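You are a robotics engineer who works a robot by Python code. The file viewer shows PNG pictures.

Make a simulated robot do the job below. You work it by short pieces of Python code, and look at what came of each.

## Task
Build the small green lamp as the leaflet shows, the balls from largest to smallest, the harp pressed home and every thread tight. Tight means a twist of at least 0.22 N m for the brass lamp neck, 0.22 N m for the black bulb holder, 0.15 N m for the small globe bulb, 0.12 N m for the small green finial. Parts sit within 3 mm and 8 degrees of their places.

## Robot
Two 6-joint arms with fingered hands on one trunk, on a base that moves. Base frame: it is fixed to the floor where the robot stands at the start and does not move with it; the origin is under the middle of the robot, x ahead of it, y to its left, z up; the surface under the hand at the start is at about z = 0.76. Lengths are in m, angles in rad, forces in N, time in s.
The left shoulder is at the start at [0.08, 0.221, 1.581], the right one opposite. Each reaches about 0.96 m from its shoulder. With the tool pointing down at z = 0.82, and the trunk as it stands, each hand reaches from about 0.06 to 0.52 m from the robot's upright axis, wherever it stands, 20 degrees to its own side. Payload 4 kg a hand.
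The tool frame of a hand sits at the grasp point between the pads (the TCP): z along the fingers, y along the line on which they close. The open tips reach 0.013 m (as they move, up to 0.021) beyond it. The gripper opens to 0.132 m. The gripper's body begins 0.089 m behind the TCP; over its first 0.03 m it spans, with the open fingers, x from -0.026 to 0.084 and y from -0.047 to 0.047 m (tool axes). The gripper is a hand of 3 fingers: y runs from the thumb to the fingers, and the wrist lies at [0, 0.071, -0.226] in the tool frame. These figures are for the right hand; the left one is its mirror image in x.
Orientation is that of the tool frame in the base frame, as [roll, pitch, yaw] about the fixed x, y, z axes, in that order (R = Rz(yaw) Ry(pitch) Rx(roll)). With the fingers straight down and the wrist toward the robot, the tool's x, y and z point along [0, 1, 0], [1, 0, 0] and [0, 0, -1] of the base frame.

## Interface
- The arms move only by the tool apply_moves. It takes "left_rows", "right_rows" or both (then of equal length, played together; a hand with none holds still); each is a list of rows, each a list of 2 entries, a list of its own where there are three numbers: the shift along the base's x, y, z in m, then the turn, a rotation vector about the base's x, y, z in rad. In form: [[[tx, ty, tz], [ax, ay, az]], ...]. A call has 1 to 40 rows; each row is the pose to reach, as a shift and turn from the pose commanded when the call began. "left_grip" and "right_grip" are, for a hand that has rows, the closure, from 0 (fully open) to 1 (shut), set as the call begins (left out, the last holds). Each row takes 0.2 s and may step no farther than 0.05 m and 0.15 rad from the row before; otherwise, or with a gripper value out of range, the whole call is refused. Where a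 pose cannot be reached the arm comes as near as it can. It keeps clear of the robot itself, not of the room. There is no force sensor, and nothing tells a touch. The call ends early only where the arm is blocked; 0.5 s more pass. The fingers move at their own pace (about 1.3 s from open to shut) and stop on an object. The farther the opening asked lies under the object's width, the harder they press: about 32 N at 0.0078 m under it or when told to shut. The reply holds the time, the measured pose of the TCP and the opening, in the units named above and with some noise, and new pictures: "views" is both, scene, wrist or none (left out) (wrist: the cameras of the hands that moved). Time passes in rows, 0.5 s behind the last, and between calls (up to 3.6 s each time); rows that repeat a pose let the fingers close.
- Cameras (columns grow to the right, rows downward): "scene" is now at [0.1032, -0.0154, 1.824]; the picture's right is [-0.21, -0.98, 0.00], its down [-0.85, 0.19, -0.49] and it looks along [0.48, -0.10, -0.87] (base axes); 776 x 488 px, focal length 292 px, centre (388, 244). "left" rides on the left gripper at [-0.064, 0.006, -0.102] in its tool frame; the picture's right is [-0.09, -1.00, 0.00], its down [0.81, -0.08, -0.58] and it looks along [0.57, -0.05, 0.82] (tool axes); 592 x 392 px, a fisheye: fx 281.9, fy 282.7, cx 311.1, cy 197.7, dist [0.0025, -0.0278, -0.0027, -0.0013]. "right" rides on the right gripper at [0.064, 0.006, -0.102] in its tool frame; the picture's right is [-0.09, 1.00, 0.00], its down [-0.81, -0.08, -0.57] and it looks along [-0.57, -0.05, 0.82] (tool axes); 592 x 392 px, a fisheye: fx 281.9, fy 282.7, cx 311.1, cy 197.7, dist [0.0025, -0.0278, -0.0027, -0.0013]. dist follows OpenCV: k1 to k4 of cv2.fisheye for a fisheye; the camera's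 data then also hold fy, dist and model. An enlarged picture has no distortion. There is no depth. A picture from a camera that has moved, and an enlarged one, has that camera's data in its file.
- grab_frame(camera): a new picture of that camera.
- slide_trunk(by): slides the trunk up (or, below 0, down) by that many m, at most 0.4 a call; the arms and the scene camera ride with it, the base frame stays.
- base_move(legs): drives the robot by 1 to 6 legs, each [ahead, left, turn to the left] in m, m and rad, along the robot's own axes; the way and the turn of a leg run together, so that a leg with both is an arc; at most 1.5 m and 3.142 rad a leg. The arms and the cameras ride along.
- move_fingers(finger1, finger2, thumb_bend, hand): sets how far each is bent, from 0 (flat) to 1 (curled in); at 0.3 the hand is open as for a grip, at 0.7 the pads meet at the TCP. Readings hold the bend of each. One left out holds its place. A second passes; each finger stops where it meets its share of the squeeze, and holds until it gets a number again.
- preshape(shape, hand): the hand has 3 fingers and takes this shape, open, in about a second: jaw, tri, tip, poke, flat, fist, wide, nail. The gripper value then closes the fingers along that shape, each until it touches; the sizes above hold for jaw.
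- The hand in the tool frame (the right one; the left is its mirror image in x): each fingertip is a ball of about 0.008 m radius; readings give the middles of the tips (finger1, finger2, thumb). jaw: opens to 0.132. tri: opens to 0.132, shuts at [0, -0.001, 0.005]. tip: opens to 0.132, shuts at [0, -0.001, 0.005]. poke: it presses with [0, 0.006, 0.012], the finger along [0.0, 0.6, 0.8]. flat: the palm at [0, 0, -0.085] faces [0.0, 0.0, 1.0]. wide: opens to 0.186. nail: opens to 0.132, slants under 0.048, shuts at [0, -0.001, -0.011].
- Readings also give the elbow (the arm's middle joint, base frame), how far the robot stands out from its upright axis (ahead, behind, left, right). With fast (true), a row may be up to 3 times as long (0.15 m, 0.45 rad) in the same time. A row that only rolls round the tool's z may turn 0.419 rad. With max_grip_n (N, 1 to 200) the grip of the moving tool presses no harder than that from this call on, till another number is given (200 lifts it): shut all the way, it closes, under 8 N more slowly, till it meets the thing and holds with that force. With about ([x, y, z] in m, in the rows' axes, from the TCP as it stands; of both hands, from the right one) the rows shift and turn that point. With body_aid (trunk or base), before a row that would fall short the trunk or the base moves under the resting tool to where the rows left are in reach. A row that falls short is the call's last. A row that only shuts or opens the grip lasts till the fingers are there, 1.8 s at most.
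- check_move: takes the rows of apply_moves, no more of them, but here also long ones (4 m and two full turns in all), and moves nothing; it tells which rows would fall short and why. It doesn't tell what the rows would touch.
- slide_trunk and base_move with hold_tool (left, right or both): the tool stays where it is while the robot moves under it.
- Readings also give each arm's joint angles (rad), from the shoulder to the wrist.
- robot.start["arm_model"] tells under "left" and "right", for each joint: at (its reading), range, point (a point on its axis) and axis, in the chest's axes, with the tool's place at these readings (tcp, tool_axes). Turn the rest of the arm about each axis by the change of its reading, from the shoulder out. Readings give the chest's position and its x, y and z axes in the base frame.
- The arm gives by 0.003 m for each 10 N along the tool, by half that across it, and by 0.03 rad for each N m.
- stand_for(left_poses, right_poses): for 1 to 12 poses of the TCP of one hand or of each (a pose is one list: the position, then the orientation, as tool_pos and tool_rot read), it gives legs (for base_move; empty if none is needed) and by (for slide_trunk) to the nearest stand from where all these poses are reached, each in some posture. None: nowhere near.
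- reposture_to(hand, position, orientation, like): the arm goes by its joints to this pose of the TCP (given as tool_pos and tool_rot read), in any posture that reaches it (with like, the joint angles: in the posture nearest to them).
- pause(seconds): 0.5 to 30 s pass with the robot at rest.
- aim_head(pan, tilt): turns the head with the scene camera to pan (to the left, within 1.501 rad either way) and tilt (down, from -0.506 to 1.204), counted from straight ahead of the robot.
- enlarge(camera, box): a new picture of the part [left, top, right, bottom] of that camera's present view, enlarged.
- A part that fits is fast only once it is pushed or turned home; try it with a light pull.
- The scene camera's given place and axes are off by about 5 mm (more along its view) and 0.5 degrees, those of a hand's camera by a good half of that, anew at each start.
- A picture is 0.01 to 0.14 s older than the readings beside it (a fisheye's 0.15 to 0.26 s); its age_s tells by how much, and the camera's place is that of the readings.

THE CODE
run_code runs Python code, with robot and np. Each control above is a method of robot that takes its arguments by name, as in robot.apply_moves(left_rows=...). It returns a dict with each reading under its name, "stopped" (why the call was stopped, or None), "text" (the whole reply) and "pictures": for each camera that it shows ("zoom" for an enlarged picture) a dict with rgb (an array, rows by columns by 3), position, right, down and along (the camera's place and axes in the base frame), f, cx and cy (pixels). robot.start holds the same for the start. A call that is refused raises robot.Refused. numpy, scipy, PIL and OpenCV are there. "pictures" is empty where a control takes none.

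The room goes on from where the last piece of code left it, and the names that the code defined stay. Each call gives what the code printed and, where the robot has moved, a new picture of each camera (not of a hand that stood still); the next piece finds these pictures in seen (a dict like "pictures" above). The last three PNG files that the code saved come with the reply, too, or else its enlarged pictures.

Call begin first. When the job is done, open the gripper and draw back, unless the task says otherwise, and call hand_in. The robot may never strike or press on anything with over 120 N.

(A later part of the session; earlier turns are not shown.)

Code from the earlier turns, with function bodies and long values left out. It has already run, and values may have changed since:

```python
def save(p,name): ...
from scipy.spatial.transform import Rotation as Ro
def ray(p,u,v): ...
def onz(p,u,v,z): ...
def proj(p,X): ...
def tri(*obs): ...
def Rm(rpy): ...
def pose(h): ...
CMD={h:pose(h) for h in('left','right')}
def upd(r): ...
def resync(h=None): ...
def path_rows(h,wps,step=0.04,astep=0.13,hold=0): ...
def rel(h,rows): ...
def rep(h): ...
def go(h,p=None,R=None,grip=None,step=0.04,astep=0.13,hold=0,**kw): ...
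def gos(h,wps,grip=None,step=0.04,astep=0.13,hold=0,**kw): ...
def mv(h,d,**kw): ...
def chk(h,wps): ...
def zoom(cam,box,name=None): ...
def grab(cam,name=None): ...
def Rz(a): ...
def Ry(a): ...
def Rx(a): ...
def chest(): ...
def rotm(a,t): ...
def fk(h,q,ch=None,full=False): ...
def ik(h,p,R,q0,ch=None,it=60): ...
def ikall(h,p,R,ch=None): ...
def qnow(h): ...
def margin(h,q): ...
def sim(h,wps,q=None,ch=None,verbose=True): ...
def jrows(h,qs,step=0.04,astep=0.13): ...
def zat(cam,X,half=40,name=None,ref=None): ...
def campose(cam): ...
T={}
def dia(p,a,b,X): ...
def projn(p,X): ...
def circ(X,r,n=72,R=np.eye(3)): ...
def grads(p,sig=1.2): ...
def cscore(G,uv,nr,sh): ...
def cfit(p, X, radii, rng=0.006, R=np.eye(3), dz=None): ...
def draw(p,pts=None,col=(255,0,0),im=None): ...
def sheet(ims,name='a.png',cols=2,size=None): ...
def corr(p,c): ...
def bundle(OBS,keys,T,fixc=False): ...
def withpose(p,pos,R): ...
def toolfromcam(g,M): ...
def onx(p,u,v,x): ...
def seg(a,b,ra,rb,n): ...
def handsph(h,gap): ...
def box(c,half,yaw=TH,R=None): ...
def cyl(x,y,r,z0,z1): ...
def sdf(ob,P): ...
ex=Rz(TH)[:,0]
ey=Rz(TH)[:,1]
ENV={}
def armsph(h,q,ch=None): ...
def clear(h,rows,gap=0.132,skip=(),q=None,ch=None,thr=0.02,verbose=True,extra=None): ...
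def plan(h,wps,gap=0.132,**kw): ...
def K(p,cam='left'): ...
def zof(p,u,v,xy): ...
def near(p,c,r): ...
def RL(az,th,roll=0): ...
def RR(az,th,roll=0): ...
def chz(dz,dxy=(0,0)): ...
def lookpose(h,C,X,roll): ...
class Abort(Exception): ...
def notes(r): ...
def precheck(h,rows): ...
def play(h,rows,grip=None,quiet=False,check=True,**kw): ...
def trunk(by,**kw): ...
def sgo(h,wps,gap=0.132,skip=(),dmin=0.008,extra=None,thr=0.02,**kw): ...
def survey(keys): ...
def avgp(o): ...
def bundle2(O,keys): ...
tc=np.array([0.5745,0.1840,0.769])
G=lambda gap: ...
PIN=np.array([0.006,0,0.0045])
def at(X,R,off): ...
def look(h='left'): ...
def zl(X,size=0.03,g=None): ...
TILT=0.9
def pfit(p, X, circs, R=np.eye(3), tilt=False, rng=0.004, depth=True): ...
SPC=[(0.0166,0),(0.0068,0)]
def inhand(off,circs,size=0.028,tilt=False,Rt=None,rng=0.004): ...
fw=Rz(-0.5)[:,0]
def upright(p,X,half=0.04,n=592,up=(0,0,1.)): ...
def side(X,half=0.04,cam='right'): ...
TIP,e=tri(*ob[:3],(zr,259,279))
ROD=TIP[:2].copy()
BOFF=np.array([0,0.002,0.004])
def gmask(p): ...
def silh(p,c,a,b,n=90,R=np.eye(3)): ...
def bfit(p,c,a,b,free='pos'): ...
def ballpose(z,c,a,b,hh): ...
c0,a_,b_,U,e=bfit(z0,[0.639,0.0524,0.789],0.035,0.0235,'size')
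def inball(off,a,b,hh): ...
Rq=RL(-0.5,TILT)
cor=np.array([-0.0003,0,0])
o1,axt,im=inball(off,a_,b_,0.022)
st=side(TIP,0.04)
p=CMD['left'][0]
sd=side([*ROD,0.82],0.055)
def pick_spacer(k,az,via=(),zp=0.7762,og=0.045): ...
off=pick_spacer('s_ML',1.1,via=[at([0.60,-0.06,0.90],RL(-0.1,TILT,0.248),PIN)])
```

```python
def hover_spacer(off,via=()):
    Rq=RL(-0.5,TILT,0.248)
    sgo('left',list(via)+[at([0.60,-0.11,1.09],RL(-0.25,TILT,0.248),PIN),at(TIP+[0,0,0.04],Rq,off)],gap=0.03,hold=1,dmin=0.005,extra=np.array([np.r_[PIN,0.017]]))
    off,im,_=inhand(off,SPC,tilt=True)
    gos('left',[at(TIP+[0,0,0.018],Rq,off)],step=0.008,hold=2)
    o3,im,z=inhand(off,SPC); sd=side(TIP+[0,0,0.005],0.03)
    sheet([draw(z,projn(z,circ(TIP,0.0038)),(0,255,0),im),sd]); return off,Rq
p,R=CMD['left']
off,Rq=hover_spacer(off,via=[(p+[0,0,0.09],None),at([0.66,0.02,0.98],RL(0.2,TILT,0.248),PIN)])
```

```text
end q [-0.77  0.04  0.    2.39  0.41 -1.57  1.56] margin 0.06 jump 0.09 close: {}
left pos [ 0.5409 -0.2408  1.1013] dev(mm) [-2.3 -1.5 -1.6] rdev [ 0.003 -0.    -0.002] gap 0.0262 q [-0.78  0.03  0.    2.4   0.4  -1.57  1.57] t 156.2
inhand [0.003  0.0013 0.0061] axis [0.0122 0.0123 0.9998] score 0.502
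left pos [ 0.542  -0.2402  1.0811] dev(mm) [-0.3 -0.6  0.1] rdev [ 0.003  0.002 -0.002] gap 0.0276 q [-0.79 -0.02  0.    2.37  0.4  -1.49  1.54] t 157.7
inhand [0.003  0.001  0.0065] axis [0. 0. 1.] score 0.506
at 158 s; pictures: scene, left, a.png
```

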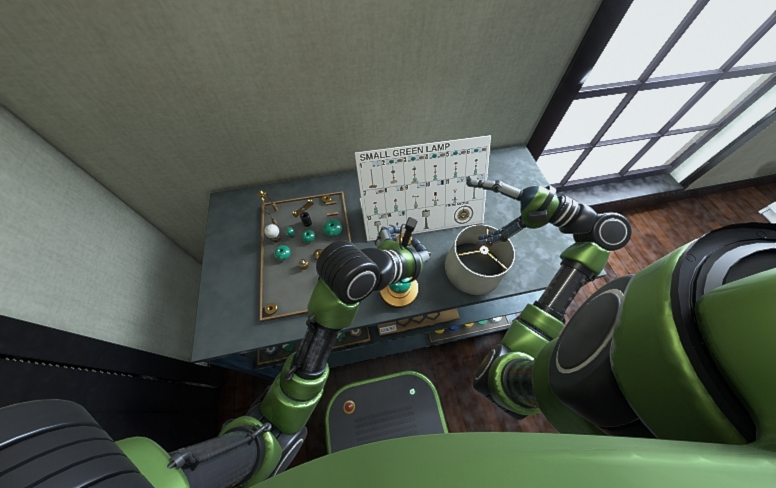

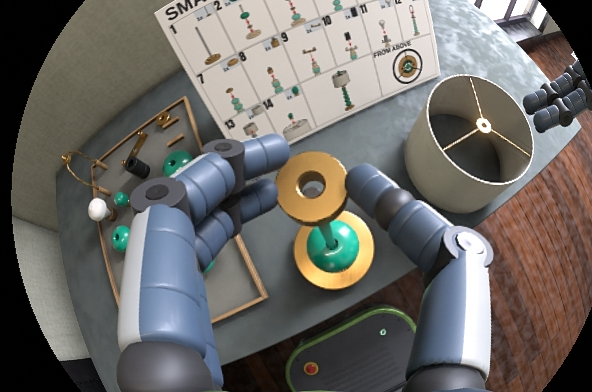

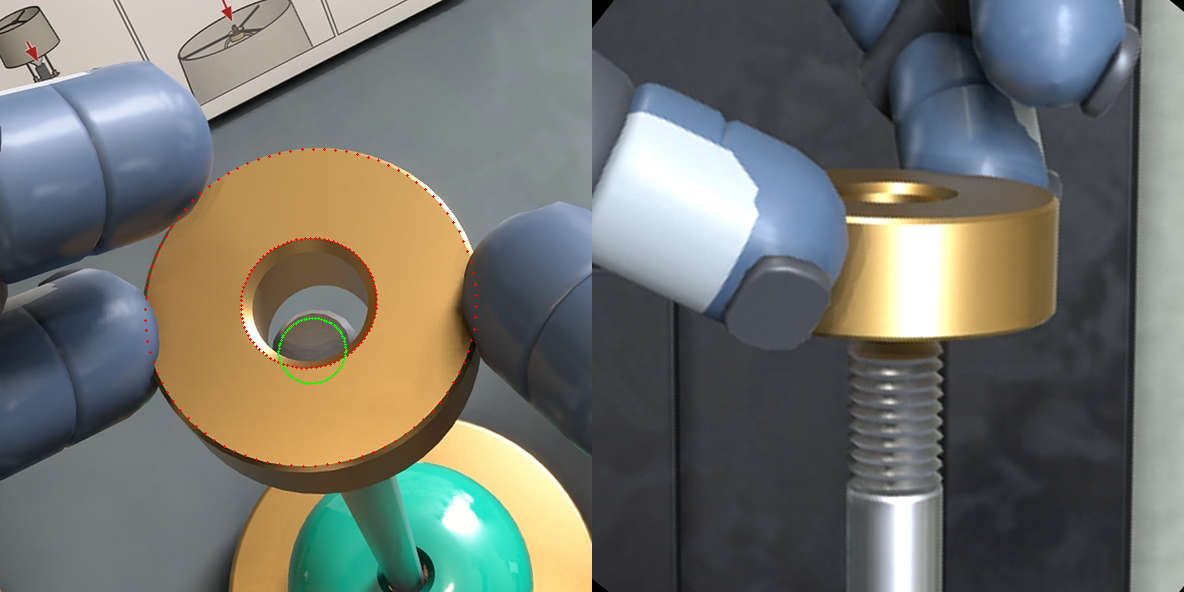

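```python
def put_spacer(off,Rq,ztop,cor=np.zeros(3)):
    gos('left',[at(TIP+cor+[0,0,-0.012],Rq,off)],step=0.004,hold=1)
    o3,im,z=inhand(off,SPC); sd=side(TIP+[0,0,-0.01],0.03)
    if np.linalg.norm(o3-off)>0.003: sheet([im,sd]); raise Abort('shifted')
    gos('left',[at(np.r_[ROD,ztop+0.02]+cor,Rq,off)+(0.011,),at(np.r_[ROD,ztop+0.002]+cor,Rq,off)+(0.004,)],hold=1)
    o3,im2,z=inhand(off,SPC); sd2=side([*ROD,ztop],0.04)
    sheet([im,sd,im2,sd2],size=480)
put_spacer(off,Rq,0.8465+0.012,np.array([0.0003,0,0]))
```

```text
left pos [ 0.5423 -0.24    1.0506] dev(mm) [-0.3 -0.4 -0.4] rdev [ 0.003  0.002 -0.002] gap 0.0284 q [-0.79 -0.07  0.    2.32  0.4  -1.4   1.5 ] t 159.9
inhand [0.0032 0.0007 0.0067] axis [0. 0. 1.] score 0.383
left pos [ 0.5415 -0.2414  0.8657] dev(mm) [-1.1 -1.8 -0.6] rdev [ 0.002  0.    -0.004] gap 0.0285 q [-0.79 -0.21  0.    1.88  0.52 -0.88  1.22] t 164.6
inhand [0.003  0.001  0.0067] axis [0. 0. 1.] score 0.401
at 165 s; pictures: scene, left, a.png
```

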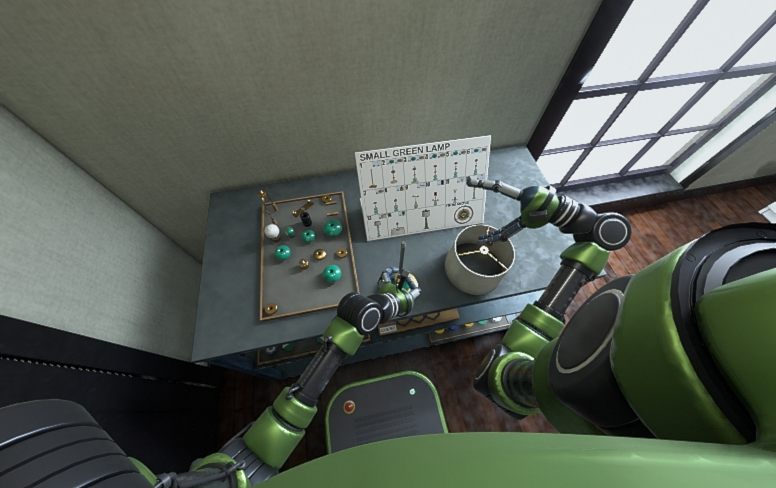

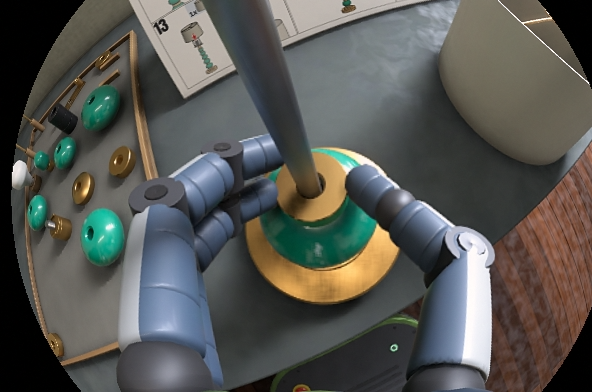

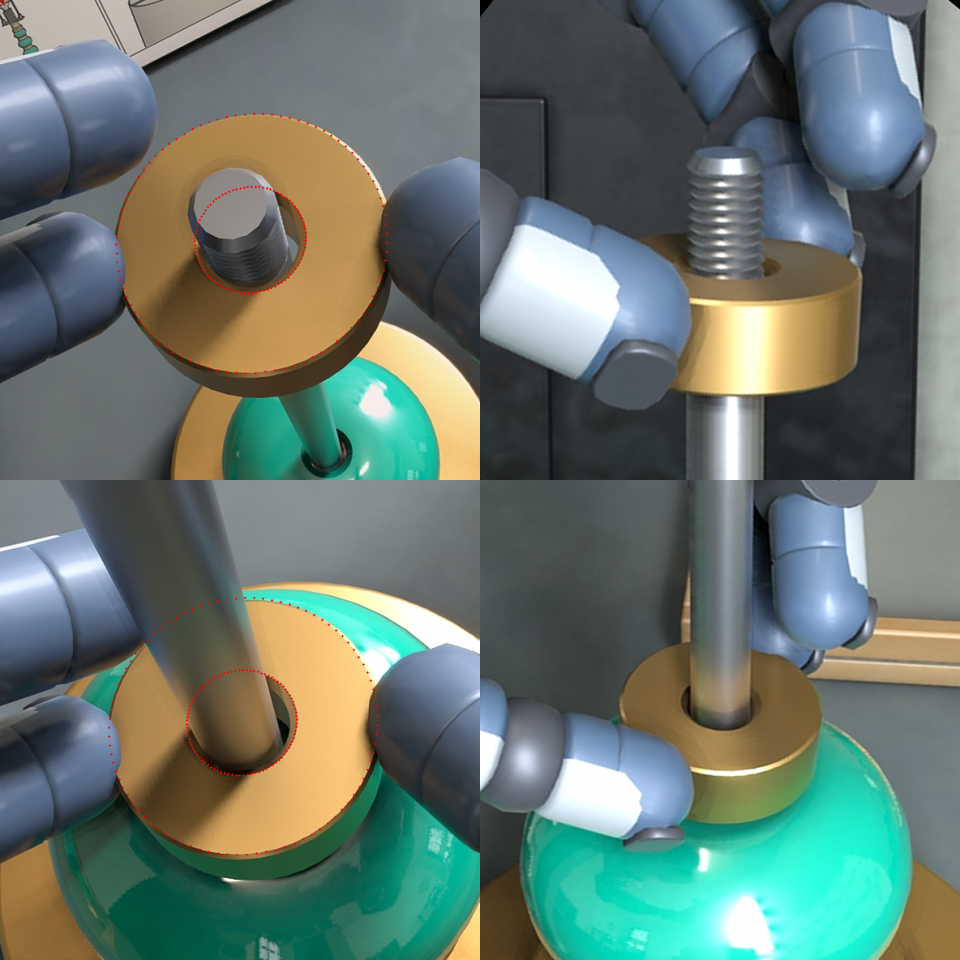

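```python
def release(dz,gap,name,r,z0,z1,back=0.06):
    mv('left',[0,0,-dz],step=0.002,quiet=True)
    go('left',grip=G(gap),hold=2,quiet=True)
    ENV[name]=cyl(*ROD,r,z0,z1); p=CMD['left'][0]
    sgo('left',[(p+[0,0,0.012],None,0.01),(p-fw*back+[0,0,0.05],None)],gap=gap,dmin=0.003)
    sd=side([*ROD,z1-0.015],0.055); return sd
sd=release(0.0015,0.055,'st2',0.017,0.846,0.8585); sheet([sd])
for az in(-0.6,-0.4,-0.1,0.2):
    Rb=RL(az,TILT); B=np.r_[T['b2'][:2],0.788]
    print(az); plan('left',[at([0.62,-0.08,0.91],RL(-0.2,TILT),BOFF),at(B+[0,0,0.10],Rb,BOFF),at(B,Rb,BOFF)],0.076)
```

```text
end q [-0.86 -0.35  0.    2.13  0.42 -0.95  1.37] margin 0.43 jump 0.05 close: {'rod': (0.0167, 'tip', 2), 'stack': (0.0077, 'tip', 0), 'st2': (0.0118, 'tip', 0)}
left pos [ 0.4892 -0.212   0.9133] dev(mm) [-0.7 -1.2 -1.5] rdev [ 0.003  0.001 -0.005] gap 0.0548 q [-0.88 -0.35  0.    2.14  0.41 -0.94  1.39] t 168.0
-0.6
end q [-0.04  0.33  0.    0.98  1.13 -1.19  0.37] margin 0.43 jump 0.08 close: {'table': (0.006, 'tip', 33), 'rimR': (0.0031, 'tip', 33), 'b2': (0.0045, 'tip', 31), 'b5': (-0.0083, 'finger', 33), 'floor': (0.003, 'tip', 33)}
-0.4
end q [-0.1   0.25  0.    1.1   1.12 -0.98  0.53] margin 0.43 jump 0.06 close: {'table': (0.006, 'tip', 33), 'rimR': (0.0025, 'tip', 33), 'b2': (0.0045, 'tip', 31), 'b5': (-0.0035, 'finger', 33), 'floor': (0.003, 'tip', 33)}
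-0.1
end q [-0.22  0.19  0.    1.18  0.99 -0.63  0.84] margin 0.43 jump 0.07 close: {'table': (0.006, 'tip', 33), 'rimR': (0.0025, 'tip', 33), 'b2': (0.0045, 'tip', 31), 'b5': (0.0065, 'finger', 33), 'cap': (0.0183, 'finger', 33), 'floor': (0.003, 'tip', 33)}
0.2
end q [-0.35  0.2   0.    1.16  0.46 -0.33  1.53] margin 0.43 jump 0.06 close: {'table': (0.006, 'tip', 33), 'rimR': (0.0025, 'tip', 33), 'leaf': (0.0146, 'thumb', 32), 'leaf2': (0.0136, 'thumb', 33), 'b2': (0.0045, 'tip', 31), 'b5': (0.0098, 'finger', 33), 'cap': (0.0152, 'finger', 33), 'floor': (0.003, 'tip', 33)}
at 168 s; pictures: scene, left, a.png
```

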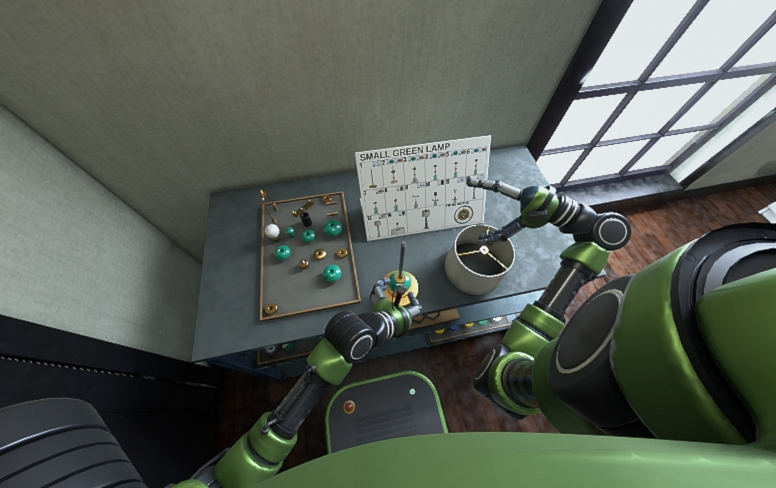

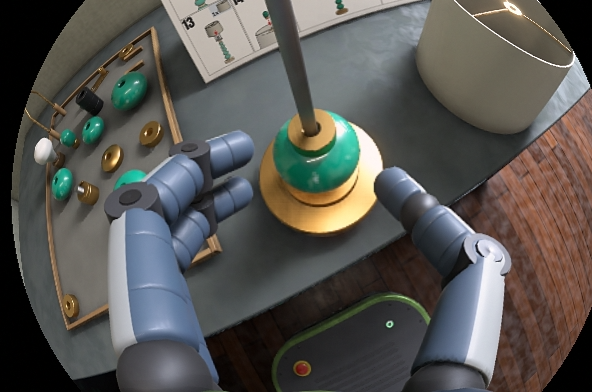

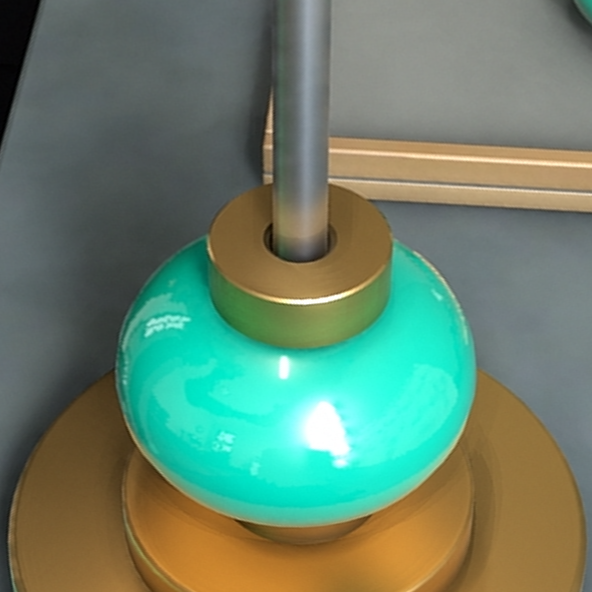

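```python
def pick_ball(k,az,a,hh,via=(),dz=0.0005,Rb=None):
    Rb=RL(az,TILT) if Rb is None else Rb; B=np.r_[T[k][:2],0.767+hh]; og=2*a+0.014; b=hh+0.0012
    sgo('left',list(via)+[at(B+[0,0,0.09],Rb,BOFF),at(B+[0,0,0.045],Rb,BOFF)],gap=og,grip=G(og),hold=2,dmin=0.003)
    z=zl(B,a*1.4); c0,a1,_,U,e=bfit(z,B,a,b,'size'); print('seen',c0,a1,B,e)
    if np.linalg.norm(c0[:2]-B[:2])>0.005: sheet([draw(z,U)]); raise Abort('moved?')
    B[:2]=c0[:2]
    sgo('left',[at(B+[0,0,dz],Rb,BOFF)],gap=og,step=0.012,hold=1,dmin=-0.001,thr=0.005)
    o0,ax0,im0=inball(BOFF,a,b,hh)
    r=go('left',grip=1.0,hold=4,max_grip_n=16,quiet=True)
    r=mv('left',[0,0,0.03],step=0.008,hold=1); print(r['left_fingertips']); del ENV[k]
    o1,ax1,im1=inball(o0,a,b,hh); print('tilt change',Rb@(ax1-ax0)); sheet([im0,im1]); return o1,ax1-ax0
off,dax=pick_ball('b2',0.03,0.031,0.020,via=[at([0.58,-0.09,0.92],RL(-0.2,TILT),BOFF)])
```

```text
end q [-0.28  0.15  0.    1.36  0.68 -0.58  1.25] margin 0.39 jump 0.05 close: {'b2': (0.0083, 'tip', 29)}
left pos [ 0.8144 -0.0925  0.8351] dev(mm) [-0.5 -0.2  0.6] rdev [ 0.005  0.006 -0.001] gap 0.0747 q [-0.28  0.14  0.    1.39  0.66 -0.6   1.27] t 171.2
seen [ 0.8179 -0.0905  0.787 ] 0.030920772680128484 [ 0.818  -0.0903  0.787 ] 0.4904733534599749
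end q [-0.28  0.18  0.    1.19  0.85 -0.48  1.05] margin 1.15 jump 0.08 close: {'rimR': (0.002, 'tip', 2), 'b2': (0.0043, 'tip', 2), 'floor': (0.0025, 'tip', 2)}
left pos [ 0.8152 -0.0936  0.79  ] dev(mm) [ 0.4 -1.   0. ] rdev [ 0.005  0.006 -0.001] gap 0.0747 q [-0.28  0.17  0.    1.21  0.82 -0.49  1.08] t 172.4
ball [-0.0007  0.0023  0.0049] axis [-0.0073  0.0184  0.9998] e 0.6
left pos [ 0.8136 -0.0954  0.8194] dev(mm) [-1.2 -2.8 -0.6] rdev [ 0.005  0.006 -0.003] gap 0.0553 q [-0.29  0.14  0.    1.33  0.7  -0.56  1.22] t 175.6
[[-0.0113, 0.0367, 0.0046], [0.0121, 0.0352, 0.0046], [-0.0001, -0.0353, 0.0041]]
ball [-0.0028  0.0017  0.003 ] axis [0.0412 0.0259 0.9988] e 0.69
tilt change [ 0.0485  0.009  -0.0007]
at 176 s; pictures: scene, left, a.png
```

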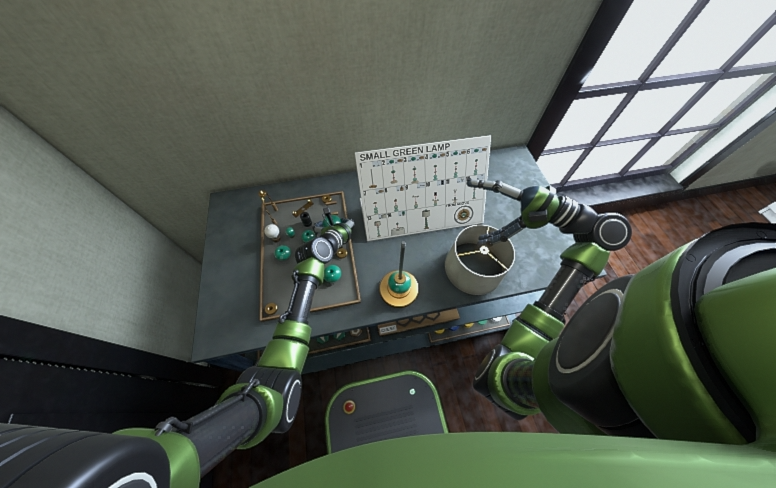

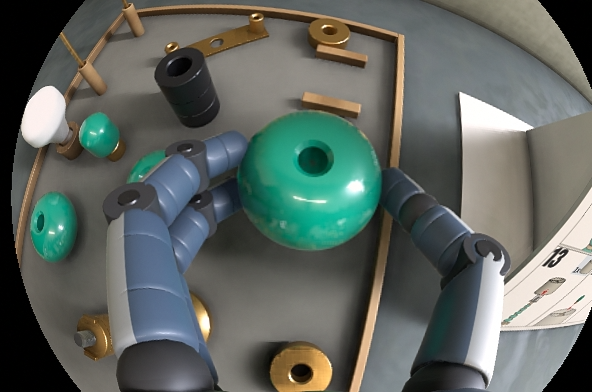

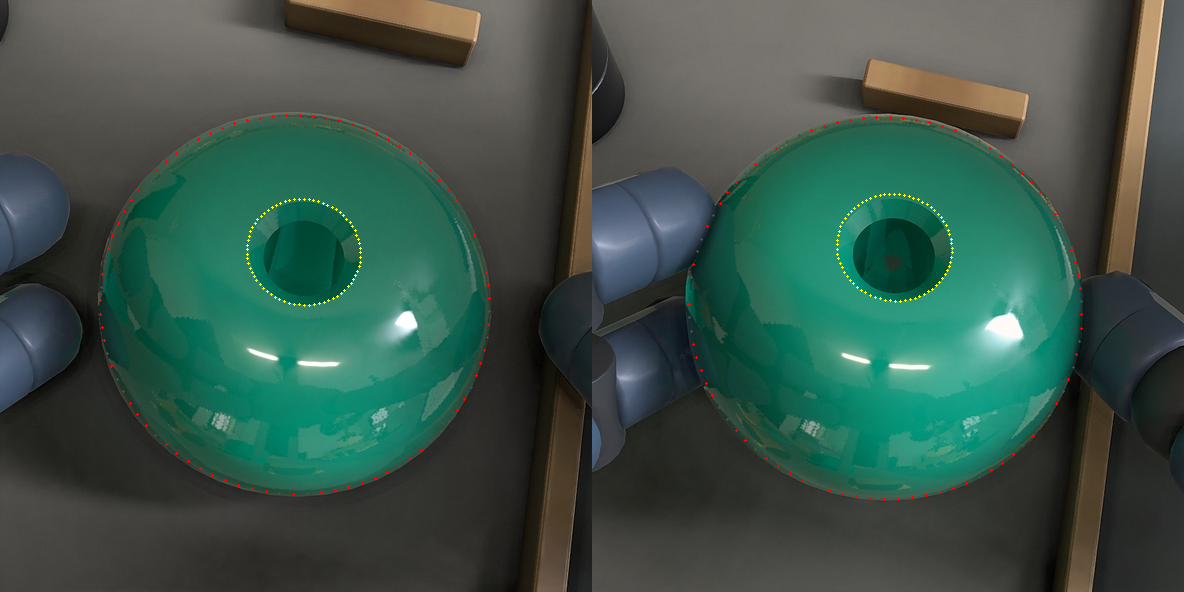

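```python
def hover_ball(off,dax,a,hh,via=()):
    Rq=RL(-0.5,TILT); ax=np.array([0,0,1.])+0.8*(Rq@dax); Rq=Ro.from_rotvec(np.cross(ax/np.linalg.norm(ax),[0,0,1])).as_matrix()@Rq
    sgo('left',list(via)+[at([0.60,-0.11,1.11],RL(-0.25,TILT),BOFF),at(TIP+[0,0,0.05],Rq,off)],gap=2*a-0.006,extra=np.array([np.r_[BOFF,a]]),dmin=0.005,hold=1)
    off,axt,im=inball(off,a,hh+0.0012,hh)
    gos('left',[at(TIP+[0,0,hh+0.009],Rq,off)],step=0.008,hold=2)
    o2,axt,im=inball(off,a,hh+0.0012,hh); sd=side(TIP+[0,0,0.02],0.05)
    c,_,_,U,e=bfit(sd,TIP+[0,0,hh+0.005],a,hh+0.0012); print('right cam: ball-tip',c-TIP,e)
    sheet([im,draw(sd,U)]); return off,Rq
p,R=CMD['left']
off,Rq=hover_ball(off,dax,0.031,0.020,via=[(p+[-0.03,0.01,0.10],None)])
```

```text
end q [-0.79 -0.04  0.    2.41  0.38 -1.33  1.72] margin 0.03 jump 0.06 close: {'rod': (0.0161, 'held', 35)}
left pos [ 0.5399 -0.2397  1.1065] dev(mm) [-1.8 -0.8 -0.2] rdev [ 0.005  0.004 -0.004] gap 0.0549 q [-0.81 -0.05  0.    2.42  0.36 -1.33  1.73] t 179.0
ball [-0.0035  0.0016  0.0029] axis [0.015  0.0411 0.999 ] e 0.67
left pos [ 0.5403 -0.2404  1.0832] dev(mm) [-1.1 -1.7 -1.9] rdev [ 0.003  0.005 -0.003] gap 0.0549 q [-0.8  -0.09  0.    2.38  0.37 -1.26  1.7 ] t 180.4
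ball [-0.0034  0.0015  0.003 ] axis [0.0075 0.0442 0.999 ] e 0.74
right cam: ball-tip [ 0.0019 -0.002   0.0234] 2.0370395132071213
at 180 s; pictures: scene, left, a.png
```

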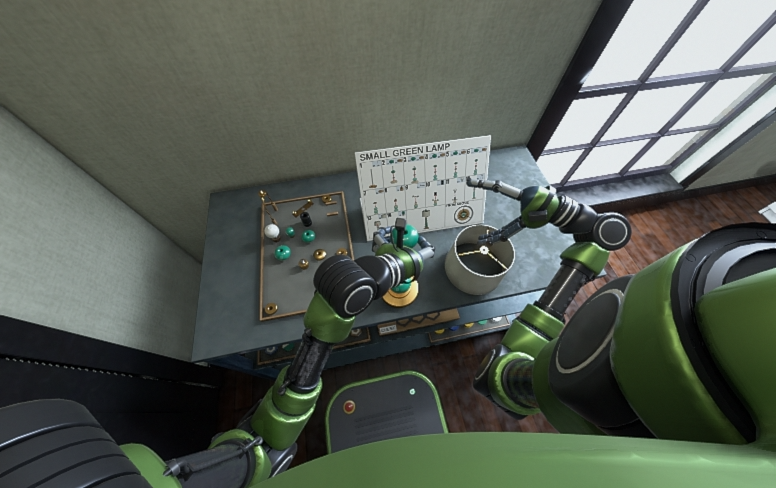

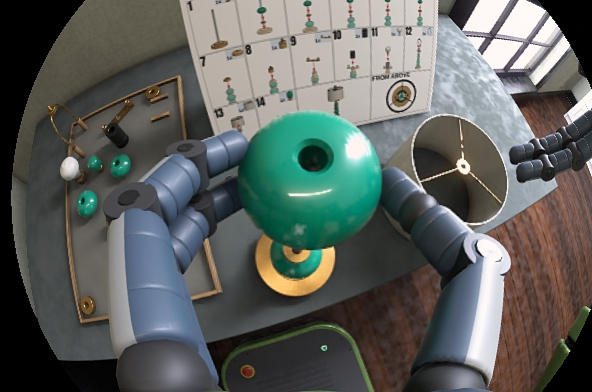

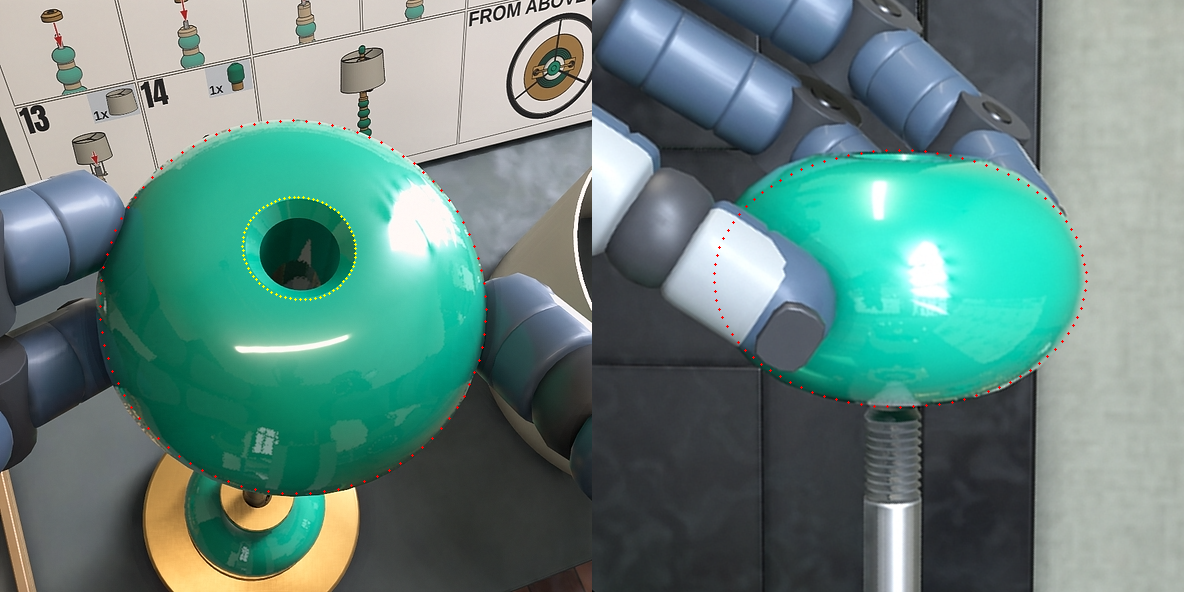

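```python
def put_ball(off,Rq,a,hh,zbot,cor=np.zeros(3)):
    gos('left',[at(TIP+cor+[0,0,hh-0.010],Rq,off)],step=0.003,hold=1)
    o1,axt,im=inball(off,a,hh+0.0012,hh); sd=side(TIP+[0,0,0.0],0.05)
    if np.linalg.norm(o1-off)>0.0025: sheet([im,sd]); raise Abort('shifted')
    gos('left',[at(TIP+cor+[0,0,-0.03],Rq,off)+(0.005,),at(np.r_[ROD,min(zbot+hh+0.02,TIP[2]-0.031)]+cor,Rq,off)+(0.011,),at(np.r_[ROD,zbot+hh+0.005]+cor,Rq,off)+(0.004,)],hold=1)
    o1,axt,im2=inball(off,a,hh+0.0012,hh); sd2=side([*ROD,zbot+hh],0.05)
    sheet([im,sd,im2,draw(sd2,silh(sd2,np.r_[ROD,zbot+hh],a,hh+0.0012))],size=480)
put_ball(off,Rq,0.031,0.020,0.8585,np.array([-0.0005,0.0003,0]))
```

```text
left pos [ 0.5399 -0.2391  1.0654] dev(mm) [-1.  -0.7 -0.7] rdev [ 0.003  0.005 -0.003] gap 0.0549 q [-0.8  -0.12  0.    2.35  0.38 -1.2   1.67] t 182.2
ball [-0.0034  0.0016  0.003 ] axis [0.0169 0.045  0.9988] e 0.75
left pos [ 0.5406 -0.2391  0.8832] dev(mm) [-0.3 -0.7  0.8] rdev [ 0.003  0.005 -0.003] gap 0.0551 q [-0.8  -0.26  0.    1.92  0.58 -0.68  1.35] t 187.3
ball [-0.0038  0.0017  0.0027] axis [0.0236 0.0383 0.999 ] e 1.21
at 187 s; pictures: scene, left, a.png
```

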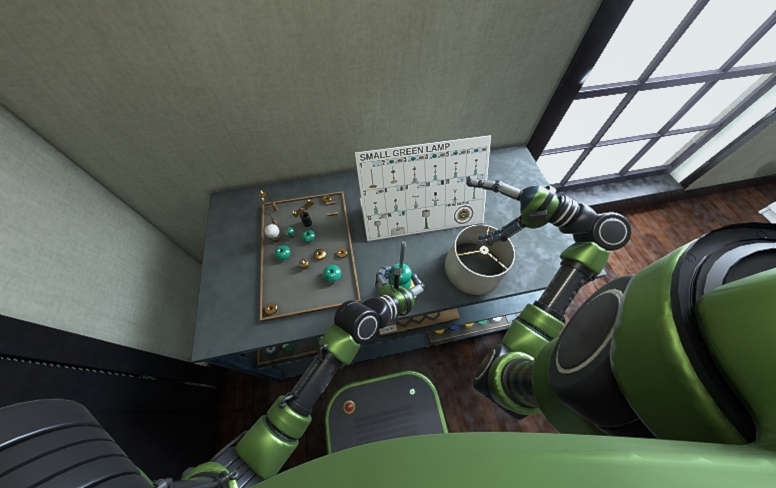

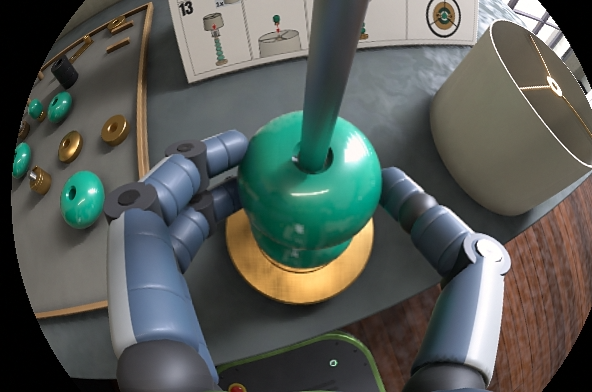

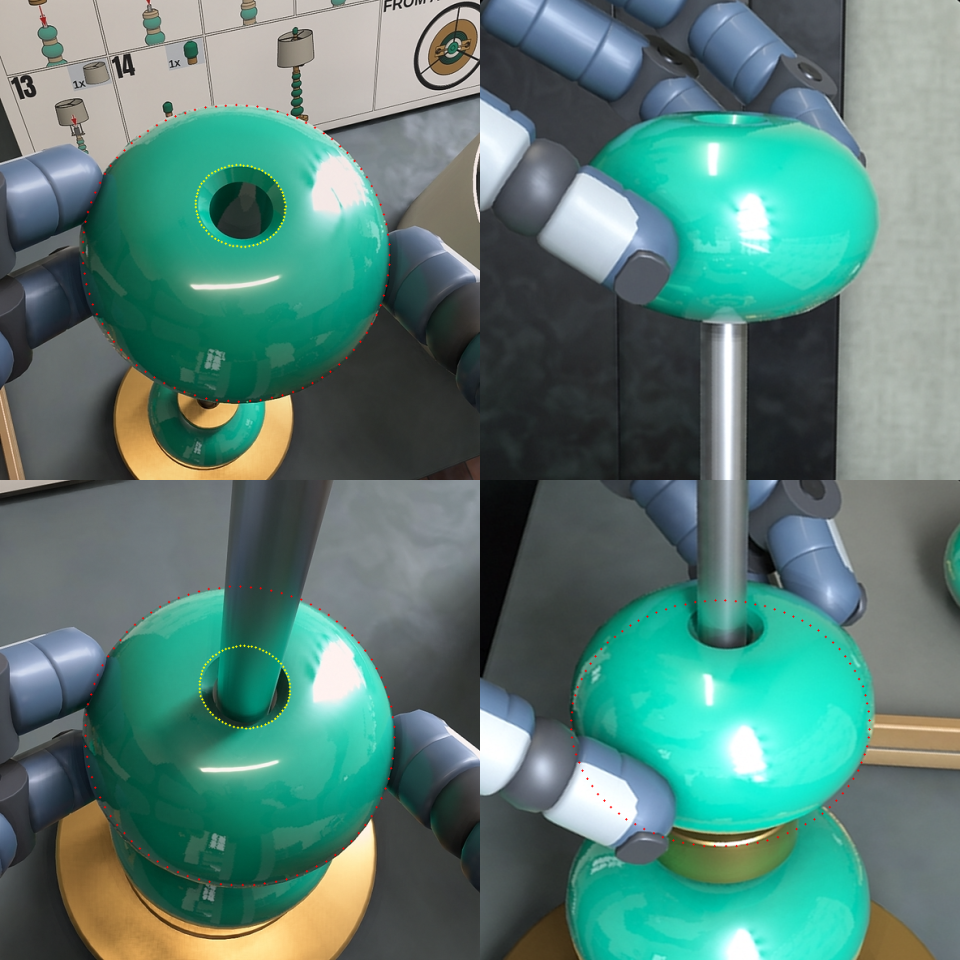

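```python
sd=release(0.0035,0.082,'st3',0.031,0.8585,0.8985,0.065); sheet([sd])
for k,azs in(('s_MR',(-1.2,-1.0,-0.8,-0.5,0.3,0.5)),('s_FR',(-0.3,-0.1,0.1))):
  for az in azs:
    Rp=RL(az,TILT,0.248); X=np.r_[T[k][:2],0.7765]
    print(k,az); plan('left',[at([0.62,-0.06,0.95],RL(-0.3,TILT,0.248),PIN),at(X+[0,0,0.10],Rp,PIN),at(X,Rp,PIN)],0.044,thr=0.012)
```

```text
end q [-0.9  -0.41  0.    2.16  0.41 -0.72  1.55] margin 0.41 jump 0.04 close: {'st3': (0.0087, 'finger', 0)}
left pos [ 0.484  -0.2069  0.9284] dev(mm) [ 0.1  0.3 -0.5] rdev [ 0.003  0.005 -0.005] gap 0.0812 q [-0.91 -0.41  0.    2.17  0.4  -0.72  1.56] t 191.0
s_MR -1.2
end q [-0.01  0.37  0.    0.94  0.84 -1.73 -0.14] margin 0.07 jump 0.11 close: {'table': (0.0036, 'tip', 32), 'rimR': (0.0062, 'tip', 32), 's_MR': (0.0056, 'tip', 32), 'b3': (-0.0154, 'thumb', 32), 'floor': (0.0006, 'tip', 32)}
s_MR -1.0
end q [-0.02  0.25  0.    1.12  0.9  -1.6   0.04] margin 0.22 jump 0.11 close: {'table': (0.0036, 'tip', 29), 'rimR': (0.0009, 'tip', 29), 's_MR': (0.0056, 'tip', 29), 'b3': (-0.0077, 'thumb', 29), 'cap': (0.0083, 'finger', 29), 'floor': (0.0006, 'tip', 29)}
s_MR -0.8
end q [-0.06  0.15  0.    1.25  0.94 -1.44  0.21] margin 0.33 jump 0.09 close: {'table': (0.0036, 'tip', 29), 'rimR': (-0.0037, 'tip', 29), 's_MR': (0.0056, 'tip', 29), 'b3': (-0.0007, 'thumb', 29), 'cap': (0.0047, 'finger', 29), 'floor': (0.0006, 'tip', 29)}
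s_MR -0.5
end q [-0.15  0.04  0.    1.39  0.93 -1.14  0.47] margin 0.33 jump 0.07 close: {'table': (0.0036, 'tip', 29), 'rimR': (-0.0088, 'tip', 29), 's_MR': (0.0056, 'tip', 29), 'b3': (0.0077, 'finger', 29), 'cap': (0.0043, 'finger', 29), 'floor': (0.0006, 'tip', 29)}
s_MR 0.3
end q [-0.51  0.02  0.    1.41 -0.04 -0.5   1.95] margin 0.33 jump 0.12 close: {'table': (0.0036, 'tip', 29), 'rimR': (-0.0098, 'tip', 29), 's_MR': (0.0056, 'tip', 29), 'b3': (-0.0085, 'finger', 29), 'floor': (0.0006, 'tip', 29)}
s_MR 0.5
end q [-0.59  0.08  0.    1.34 -0.46 -0.56  2.47] margin 0.33 jump 0.14 close: {'table': (0.0036, 'tip', 30), 'rimR': (-0.0071, 'tip', 30), 's_MR': (0.0056, 'tip', 30), 'b3': (-0.0093, 'finger', 30), 'floor': (0.0006, 'tip', 30)}
s_FR -0.3
IK FAIL row 40 [ 0.9602 -0.0993  0.841 ] [-0.1   0.88  0.    0.21  1.11 -0.84  0.21]
s_FR -0.1
IK FAIL row 42 [ 0.9605 -0.0994  0.8124] [-0.15  0.74  0.    0.41  1.03 -0.65  0.47]
s_FR 0.1
IK FAIL row 42 [ 0.9608 -0.0994  0.8124] [-0.21  0.8   0.    0.28  1.08 -0.42  0.55]
at 191 s; pictures: scene, left, a.png
```

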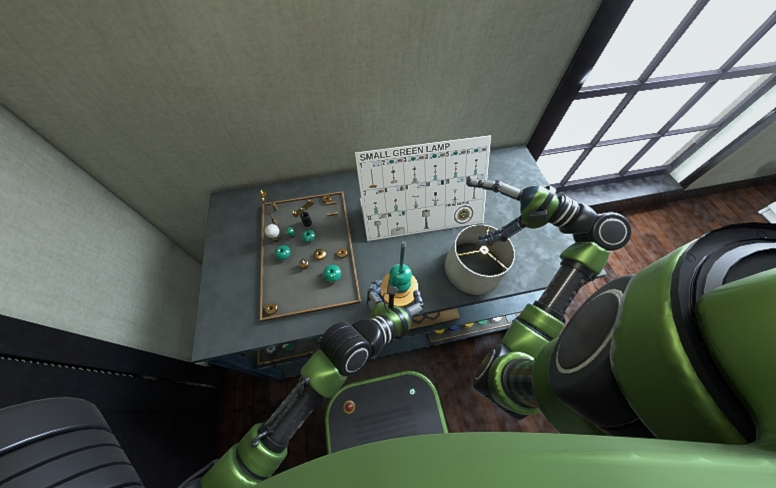

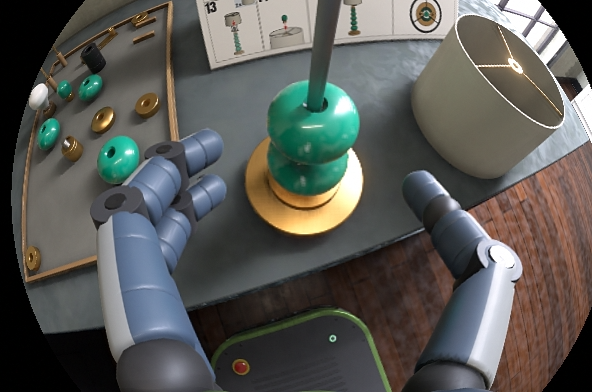

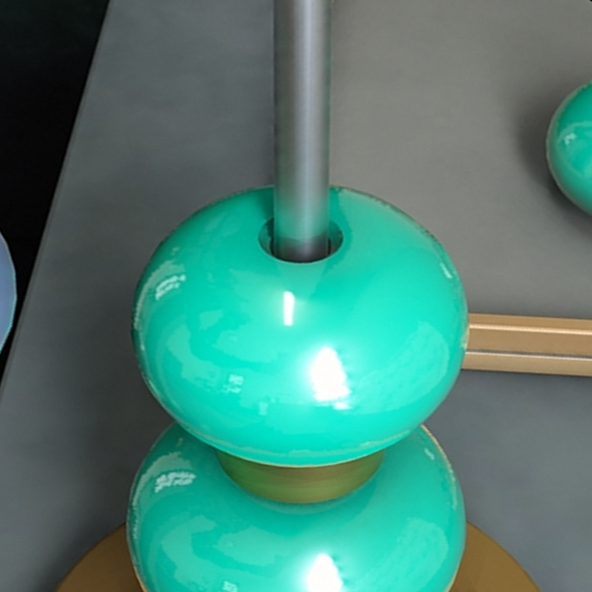

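```python
sgo('left',[at([0.60,-0.07,0.99],RL(-0.2,TILT,0.248),PIN),at([0.80,-0.06,1.02],RL(-0.05,TILT,0.248),PIN)],gap=0.08,grip=G(0.046))
trunk(-0.11,hold_tool='right'); rep('right')
for az in(-0.3,-0.1,0.1):
    Rp=RL(az,TILT,0.248); X=np.r_[T['s_FR'][:2],0.7765]
    print(az); plan('left',[at(X+[0,0,0.10],Rp,PIN),at(X,Rp,PIN)],0.046,thr=0.015)
```

```text
end q [-0.18  0.19  0.    1.92  0.53 -1.34  1.33] margin 0.21 jump 0.05 close: {}
left pos [ 0.7998 -0.0628  1.0268] dev(mm) [-0.2 -1.3 -0.6] rdev [0.001 0.007 0.001] gap 0.0459 q [-0.19  0.18  0.    1.94  0.52 -1.34  1.34] t 193.8
trunk [0.1371, -0.0781, 1.2905] None []
right pos [ 0.5423 -0.415   1.1009] dev(mm) [0. 0. 0.] rdev [0. 0. 0.] gap 0.132 q [ 0.86  0.16  0.    2.22  1.81 -1.55  2.78] t 196.1
-0.3
end q [-0.1   0.68  0.    0.74  0.9  -1.02  0.57] margin 0.68 jump 0.09 close: {'table': (0.0034, 'tip', 18), 'rimF': (0.0127, 'tip', 18), 'rimR': (0.0096, 'thumb', 18), 's_FR': (0.0066, 'tip', 18), 'holder': (0.0147, 'palm', 18), 'saddle': (-0.0007, 'finger', 18), 'bar1': (0.0032, 'thumb', 18), 'floor': (0.0004, 'tip', 18)}
-0.1
end q [-0.15  0.63  0.    0.84  0.79 -0.86  0.82] margin 0.69 jump 0.08 close: {'table': (0.0034, 'tip', 18), 'rimR': (0.0056, 'thumb', 18), 's_FR': (0.0066, 'tip', 18), 'saddle': (-0.0025, 'finger', 18), 'bar1': (0.008, 'thumb', 18), 'floor': (0.0004, 'tip', 18)}
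0.1
end q [-0.21  0.61  0.    0.87  0.6  -0.7   1.11] margin 0.7 jump 0.08 close: {'table': (0.0034, 'tip', 18), 'rimR': (0.0033, 'thumb', 18), 's_FR': (0.0066, 'tip', 18), 'saddle': (0.0021, 'finger', 18), 'bar1': (0.0138, 'thumb', 18), 'floor': (0.0004, 'tip', 18)}
at 196 s; pictures: scene, left
```

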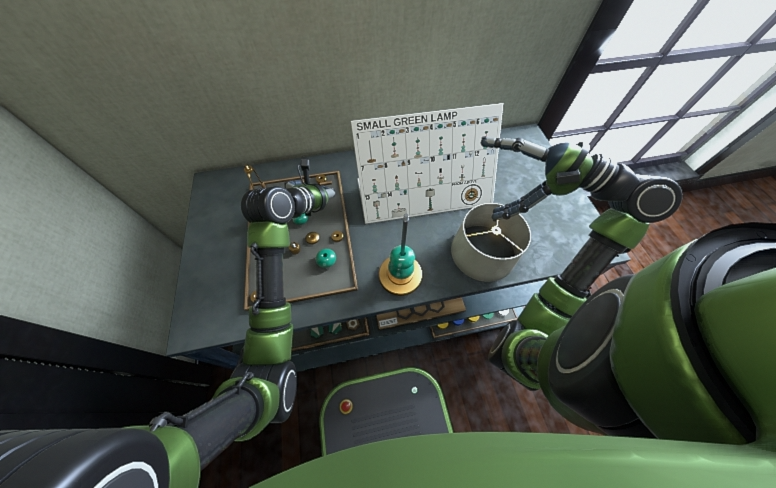

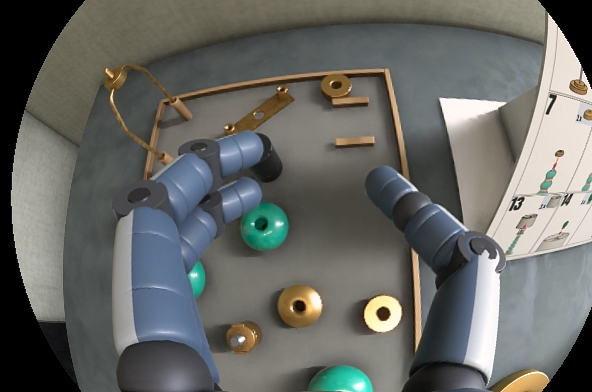

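```python
ENV['saddle']=box([0.945,-0.007,0.7685],[0.011,0.044,0.0015],yaw=0.523)
ENV['sadR']=cyl(0.9628,-0.038,0.0055,0.767,0.788);ENV['sadL']=cyl(0.927,0.0243,0.0055,0.767,0.788)
for az in(-0.2,-0.05,0.1):
    Rp=RL(az,TILT,0.248); X=np.r_[T['s_FR'][:2],0.7765]
    print(az); plan('left',[at(X+[0,0,0.10],Rp,PIN),at(X,Rp,PIN)],0.045,thr=0.015)
off=pick_spacer('s_FR',-0.05)
```

```text
-0.2
end q [-0.12  0.65  0.    0.8   0.85 -0.94  0.69] margin 0.69 jump 0.09 close: {'table': (0.0035, 'tip', 18), 'rimF': (0.0139, 'tip', 18), 'rimR': (0.0076, 'thumb', 18), 's_FR': (0.0061, 'tip', 18), 'saddle': (0.0098, 'finger', 18), 'bar1': (0.0051, 'thumb', 18), 'floor': (0.0005, 'tip', 18), 'sadR': (0.0035, 'finger', 18)}
-0.05
end q [-0.17  0.62  0.    0.86  0.75 -0.82  0.89] margin 0.7 jump 0.08 close: {'table': (0.0035, 'tip', 18), 'rimR': (0.0051, 'thumb', 18), 's_FR': (0.0061, 'tip', 18), 'saddle': (0.009, 'finger', 18), 'bar1': (0.0092, 'thumb', 18), 'floor': (0.0005, 'tip', 18), 'sadR': (0.0064, 'finger', 18)}
0.1
end q [-0.21  0.61  0.    0.87  0.6  -0.7   1.11] margin 0.7 jump 0.08 close: {'table': (0.0035, 'tip', 18), 'rimR': (0.0035, 'thumb', 18), 's_FR': (0.0061, 'tip', 18), 'saddle': (0.0094, 'finger', 18), 'bar1': (0.0136, 'thumb', 18), 'floor': (0.0005, 'tip', 18), 'sadR': (0.0112, 'finger', 18)}
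end q [-0.17  0.6   0.    0.95  0.7  -0.88  0.95] margin 0.7 jump 0.08 close: {'s_FR': (0.015, 'tip', 16), 'sadR': (0.0168, 'finger', 16)}
left pos [ 0.9606 -0.098   0.8046] dev(mm) [-0.   1.4 -1. ] rdev [ 0.001 -0.005 -0.   ] gap 0.0452 q [-0.17  0.58  0.    1.    0.69 -0.89  0.97] t 198.3
seen [ 0.9603 -0.0984  0.779 ] [ 0.9606 -0.0979  0.7798] 0.4
end q [-0.17  0.61  0.    0.87  0.74 -0.83  0.89] margin 0.84 jump 0.08 close: {'table': (0.0032, 'tip', 1), 'floor': (0.0002, 'tip', 1)}
left pos [ 0.9608 -0.099   0.7869] dev(mm) [0.4 0.7 3.3] rdev [-0.002 -0.005 -0.002] gap 0.0455 q [-0.17  0.59  0.    0.92  0.73 -0.84  0.91] t 199.2
left pos [ 0.9606 -0.0986  0.8058] dev(mm) [0.2 1.1 0.2] rdev [ 0.    -0.001 -0.   ] gap 0.0276 q [-0.17  0.58  0.    1.    0.69 -0.89  0.97] t 202.9
[[-0.0116, 0.0178, 0.0048], [0.0121, 0.0237, 0.0044], [-0.0002, -0.0223, 0.0039]]
inhand [0.0044 0.0017 0.0046] axis [-0.0285 -0.0164  0.9995] score 0.38
rel PIN [0.0014 0.0011 0.0015]
at 203 s; pictures: scene, left, a.png
```

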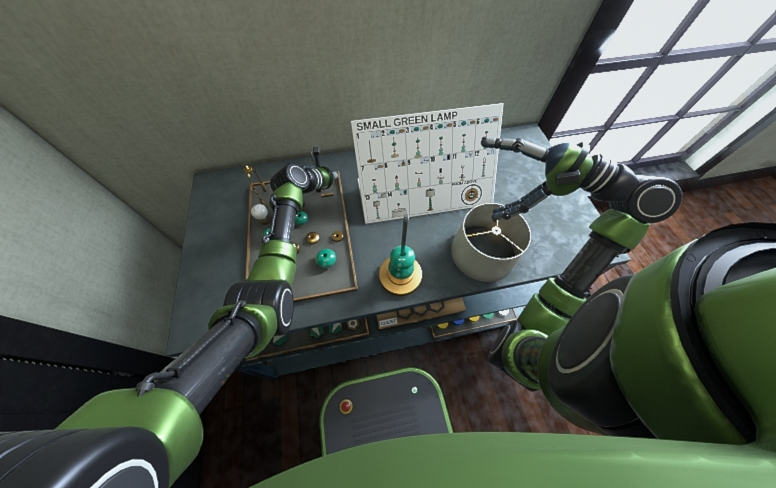

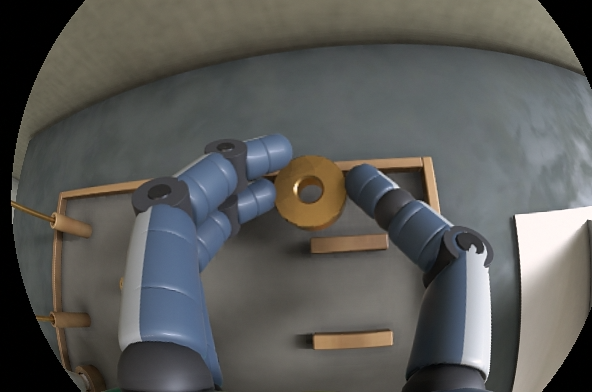

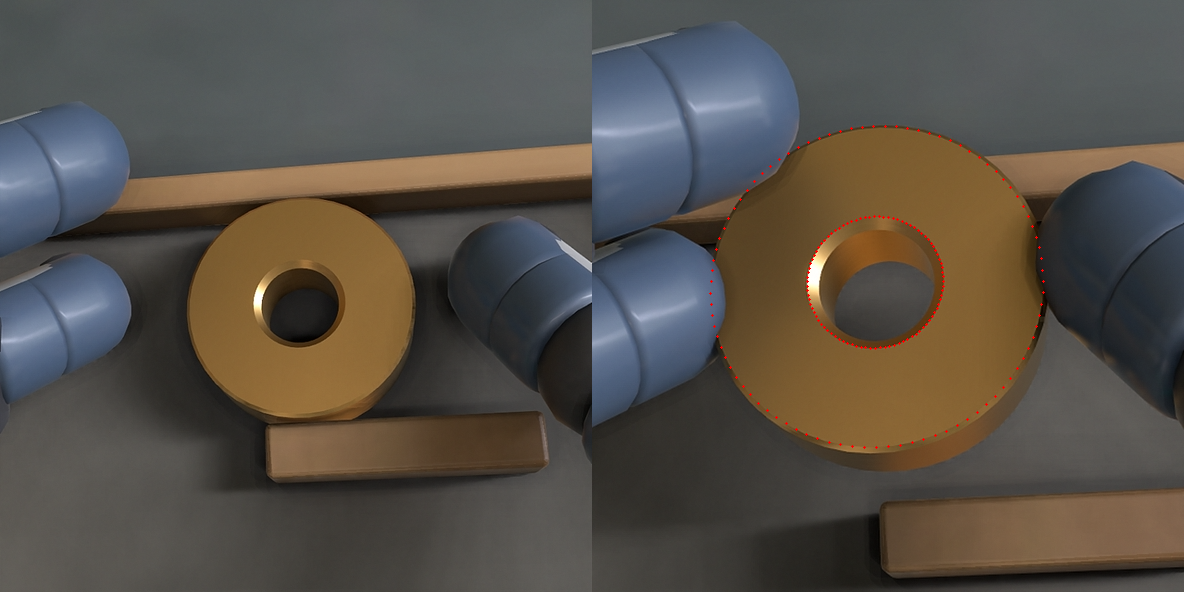

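```python
p,R=CMD['left']
sgo('left',[(p+[-0.01,0,0.06],None),(p+[-0.15,0.02,0.10],None)],gap=0.03)
trunk(0.11,hold_tool='right')
off,Rq=hover_spacer(off)
```

```text
end q [-0.22  0.21  0.    1.85  0.51 -1.28  1.33] margin 0.71 jump 0.08 close: {}
left pos [ 0.8103 -0.0782  0.9065] dev(mm) [-0.1  1.5  0.9] rdev [ 0.    -0.001 -0.   ] gap 0.0265 q [-0.22  0.2   0.    1.87  0.51 -1.28  1.33] t 204.7
trunk [0.1383, -0.0787, 1.3971] None []
end q [-0.77  0.04  0.    2.38  0.41 -1.56  1.56] margin 0.06 jump 0.05 close: {}
left pos [ 0.5433 -0.2399  1.1037] dev(mm) [-0.3  1.2  0.6] rdev [ 0.002 -0.005 -0.   ] gap 0.0279 q [-0.78  0.04  0.    2.4   0.39 -1.57  1.57] t 209.8
inhand [0.0041 0.0013 0.0052] axis [-0.0382 -0.0008  0.9993] score 0.536
left pos [ 0.5435 -0.2391  1.0811] dev(mm) [ 0.1  1.4 -0.2] rdev [ 0.002 -0.005 -0.   ] gap 0.0279 q [-0.79 -0.01  0.    2.37  0.39 -1.5   1.54] t 211.0
inhand [0.0039 0.0013 0.0049] axis [0. 0. 1.] score 0.524
at 211 s; pictures: scene, left, a.png
```

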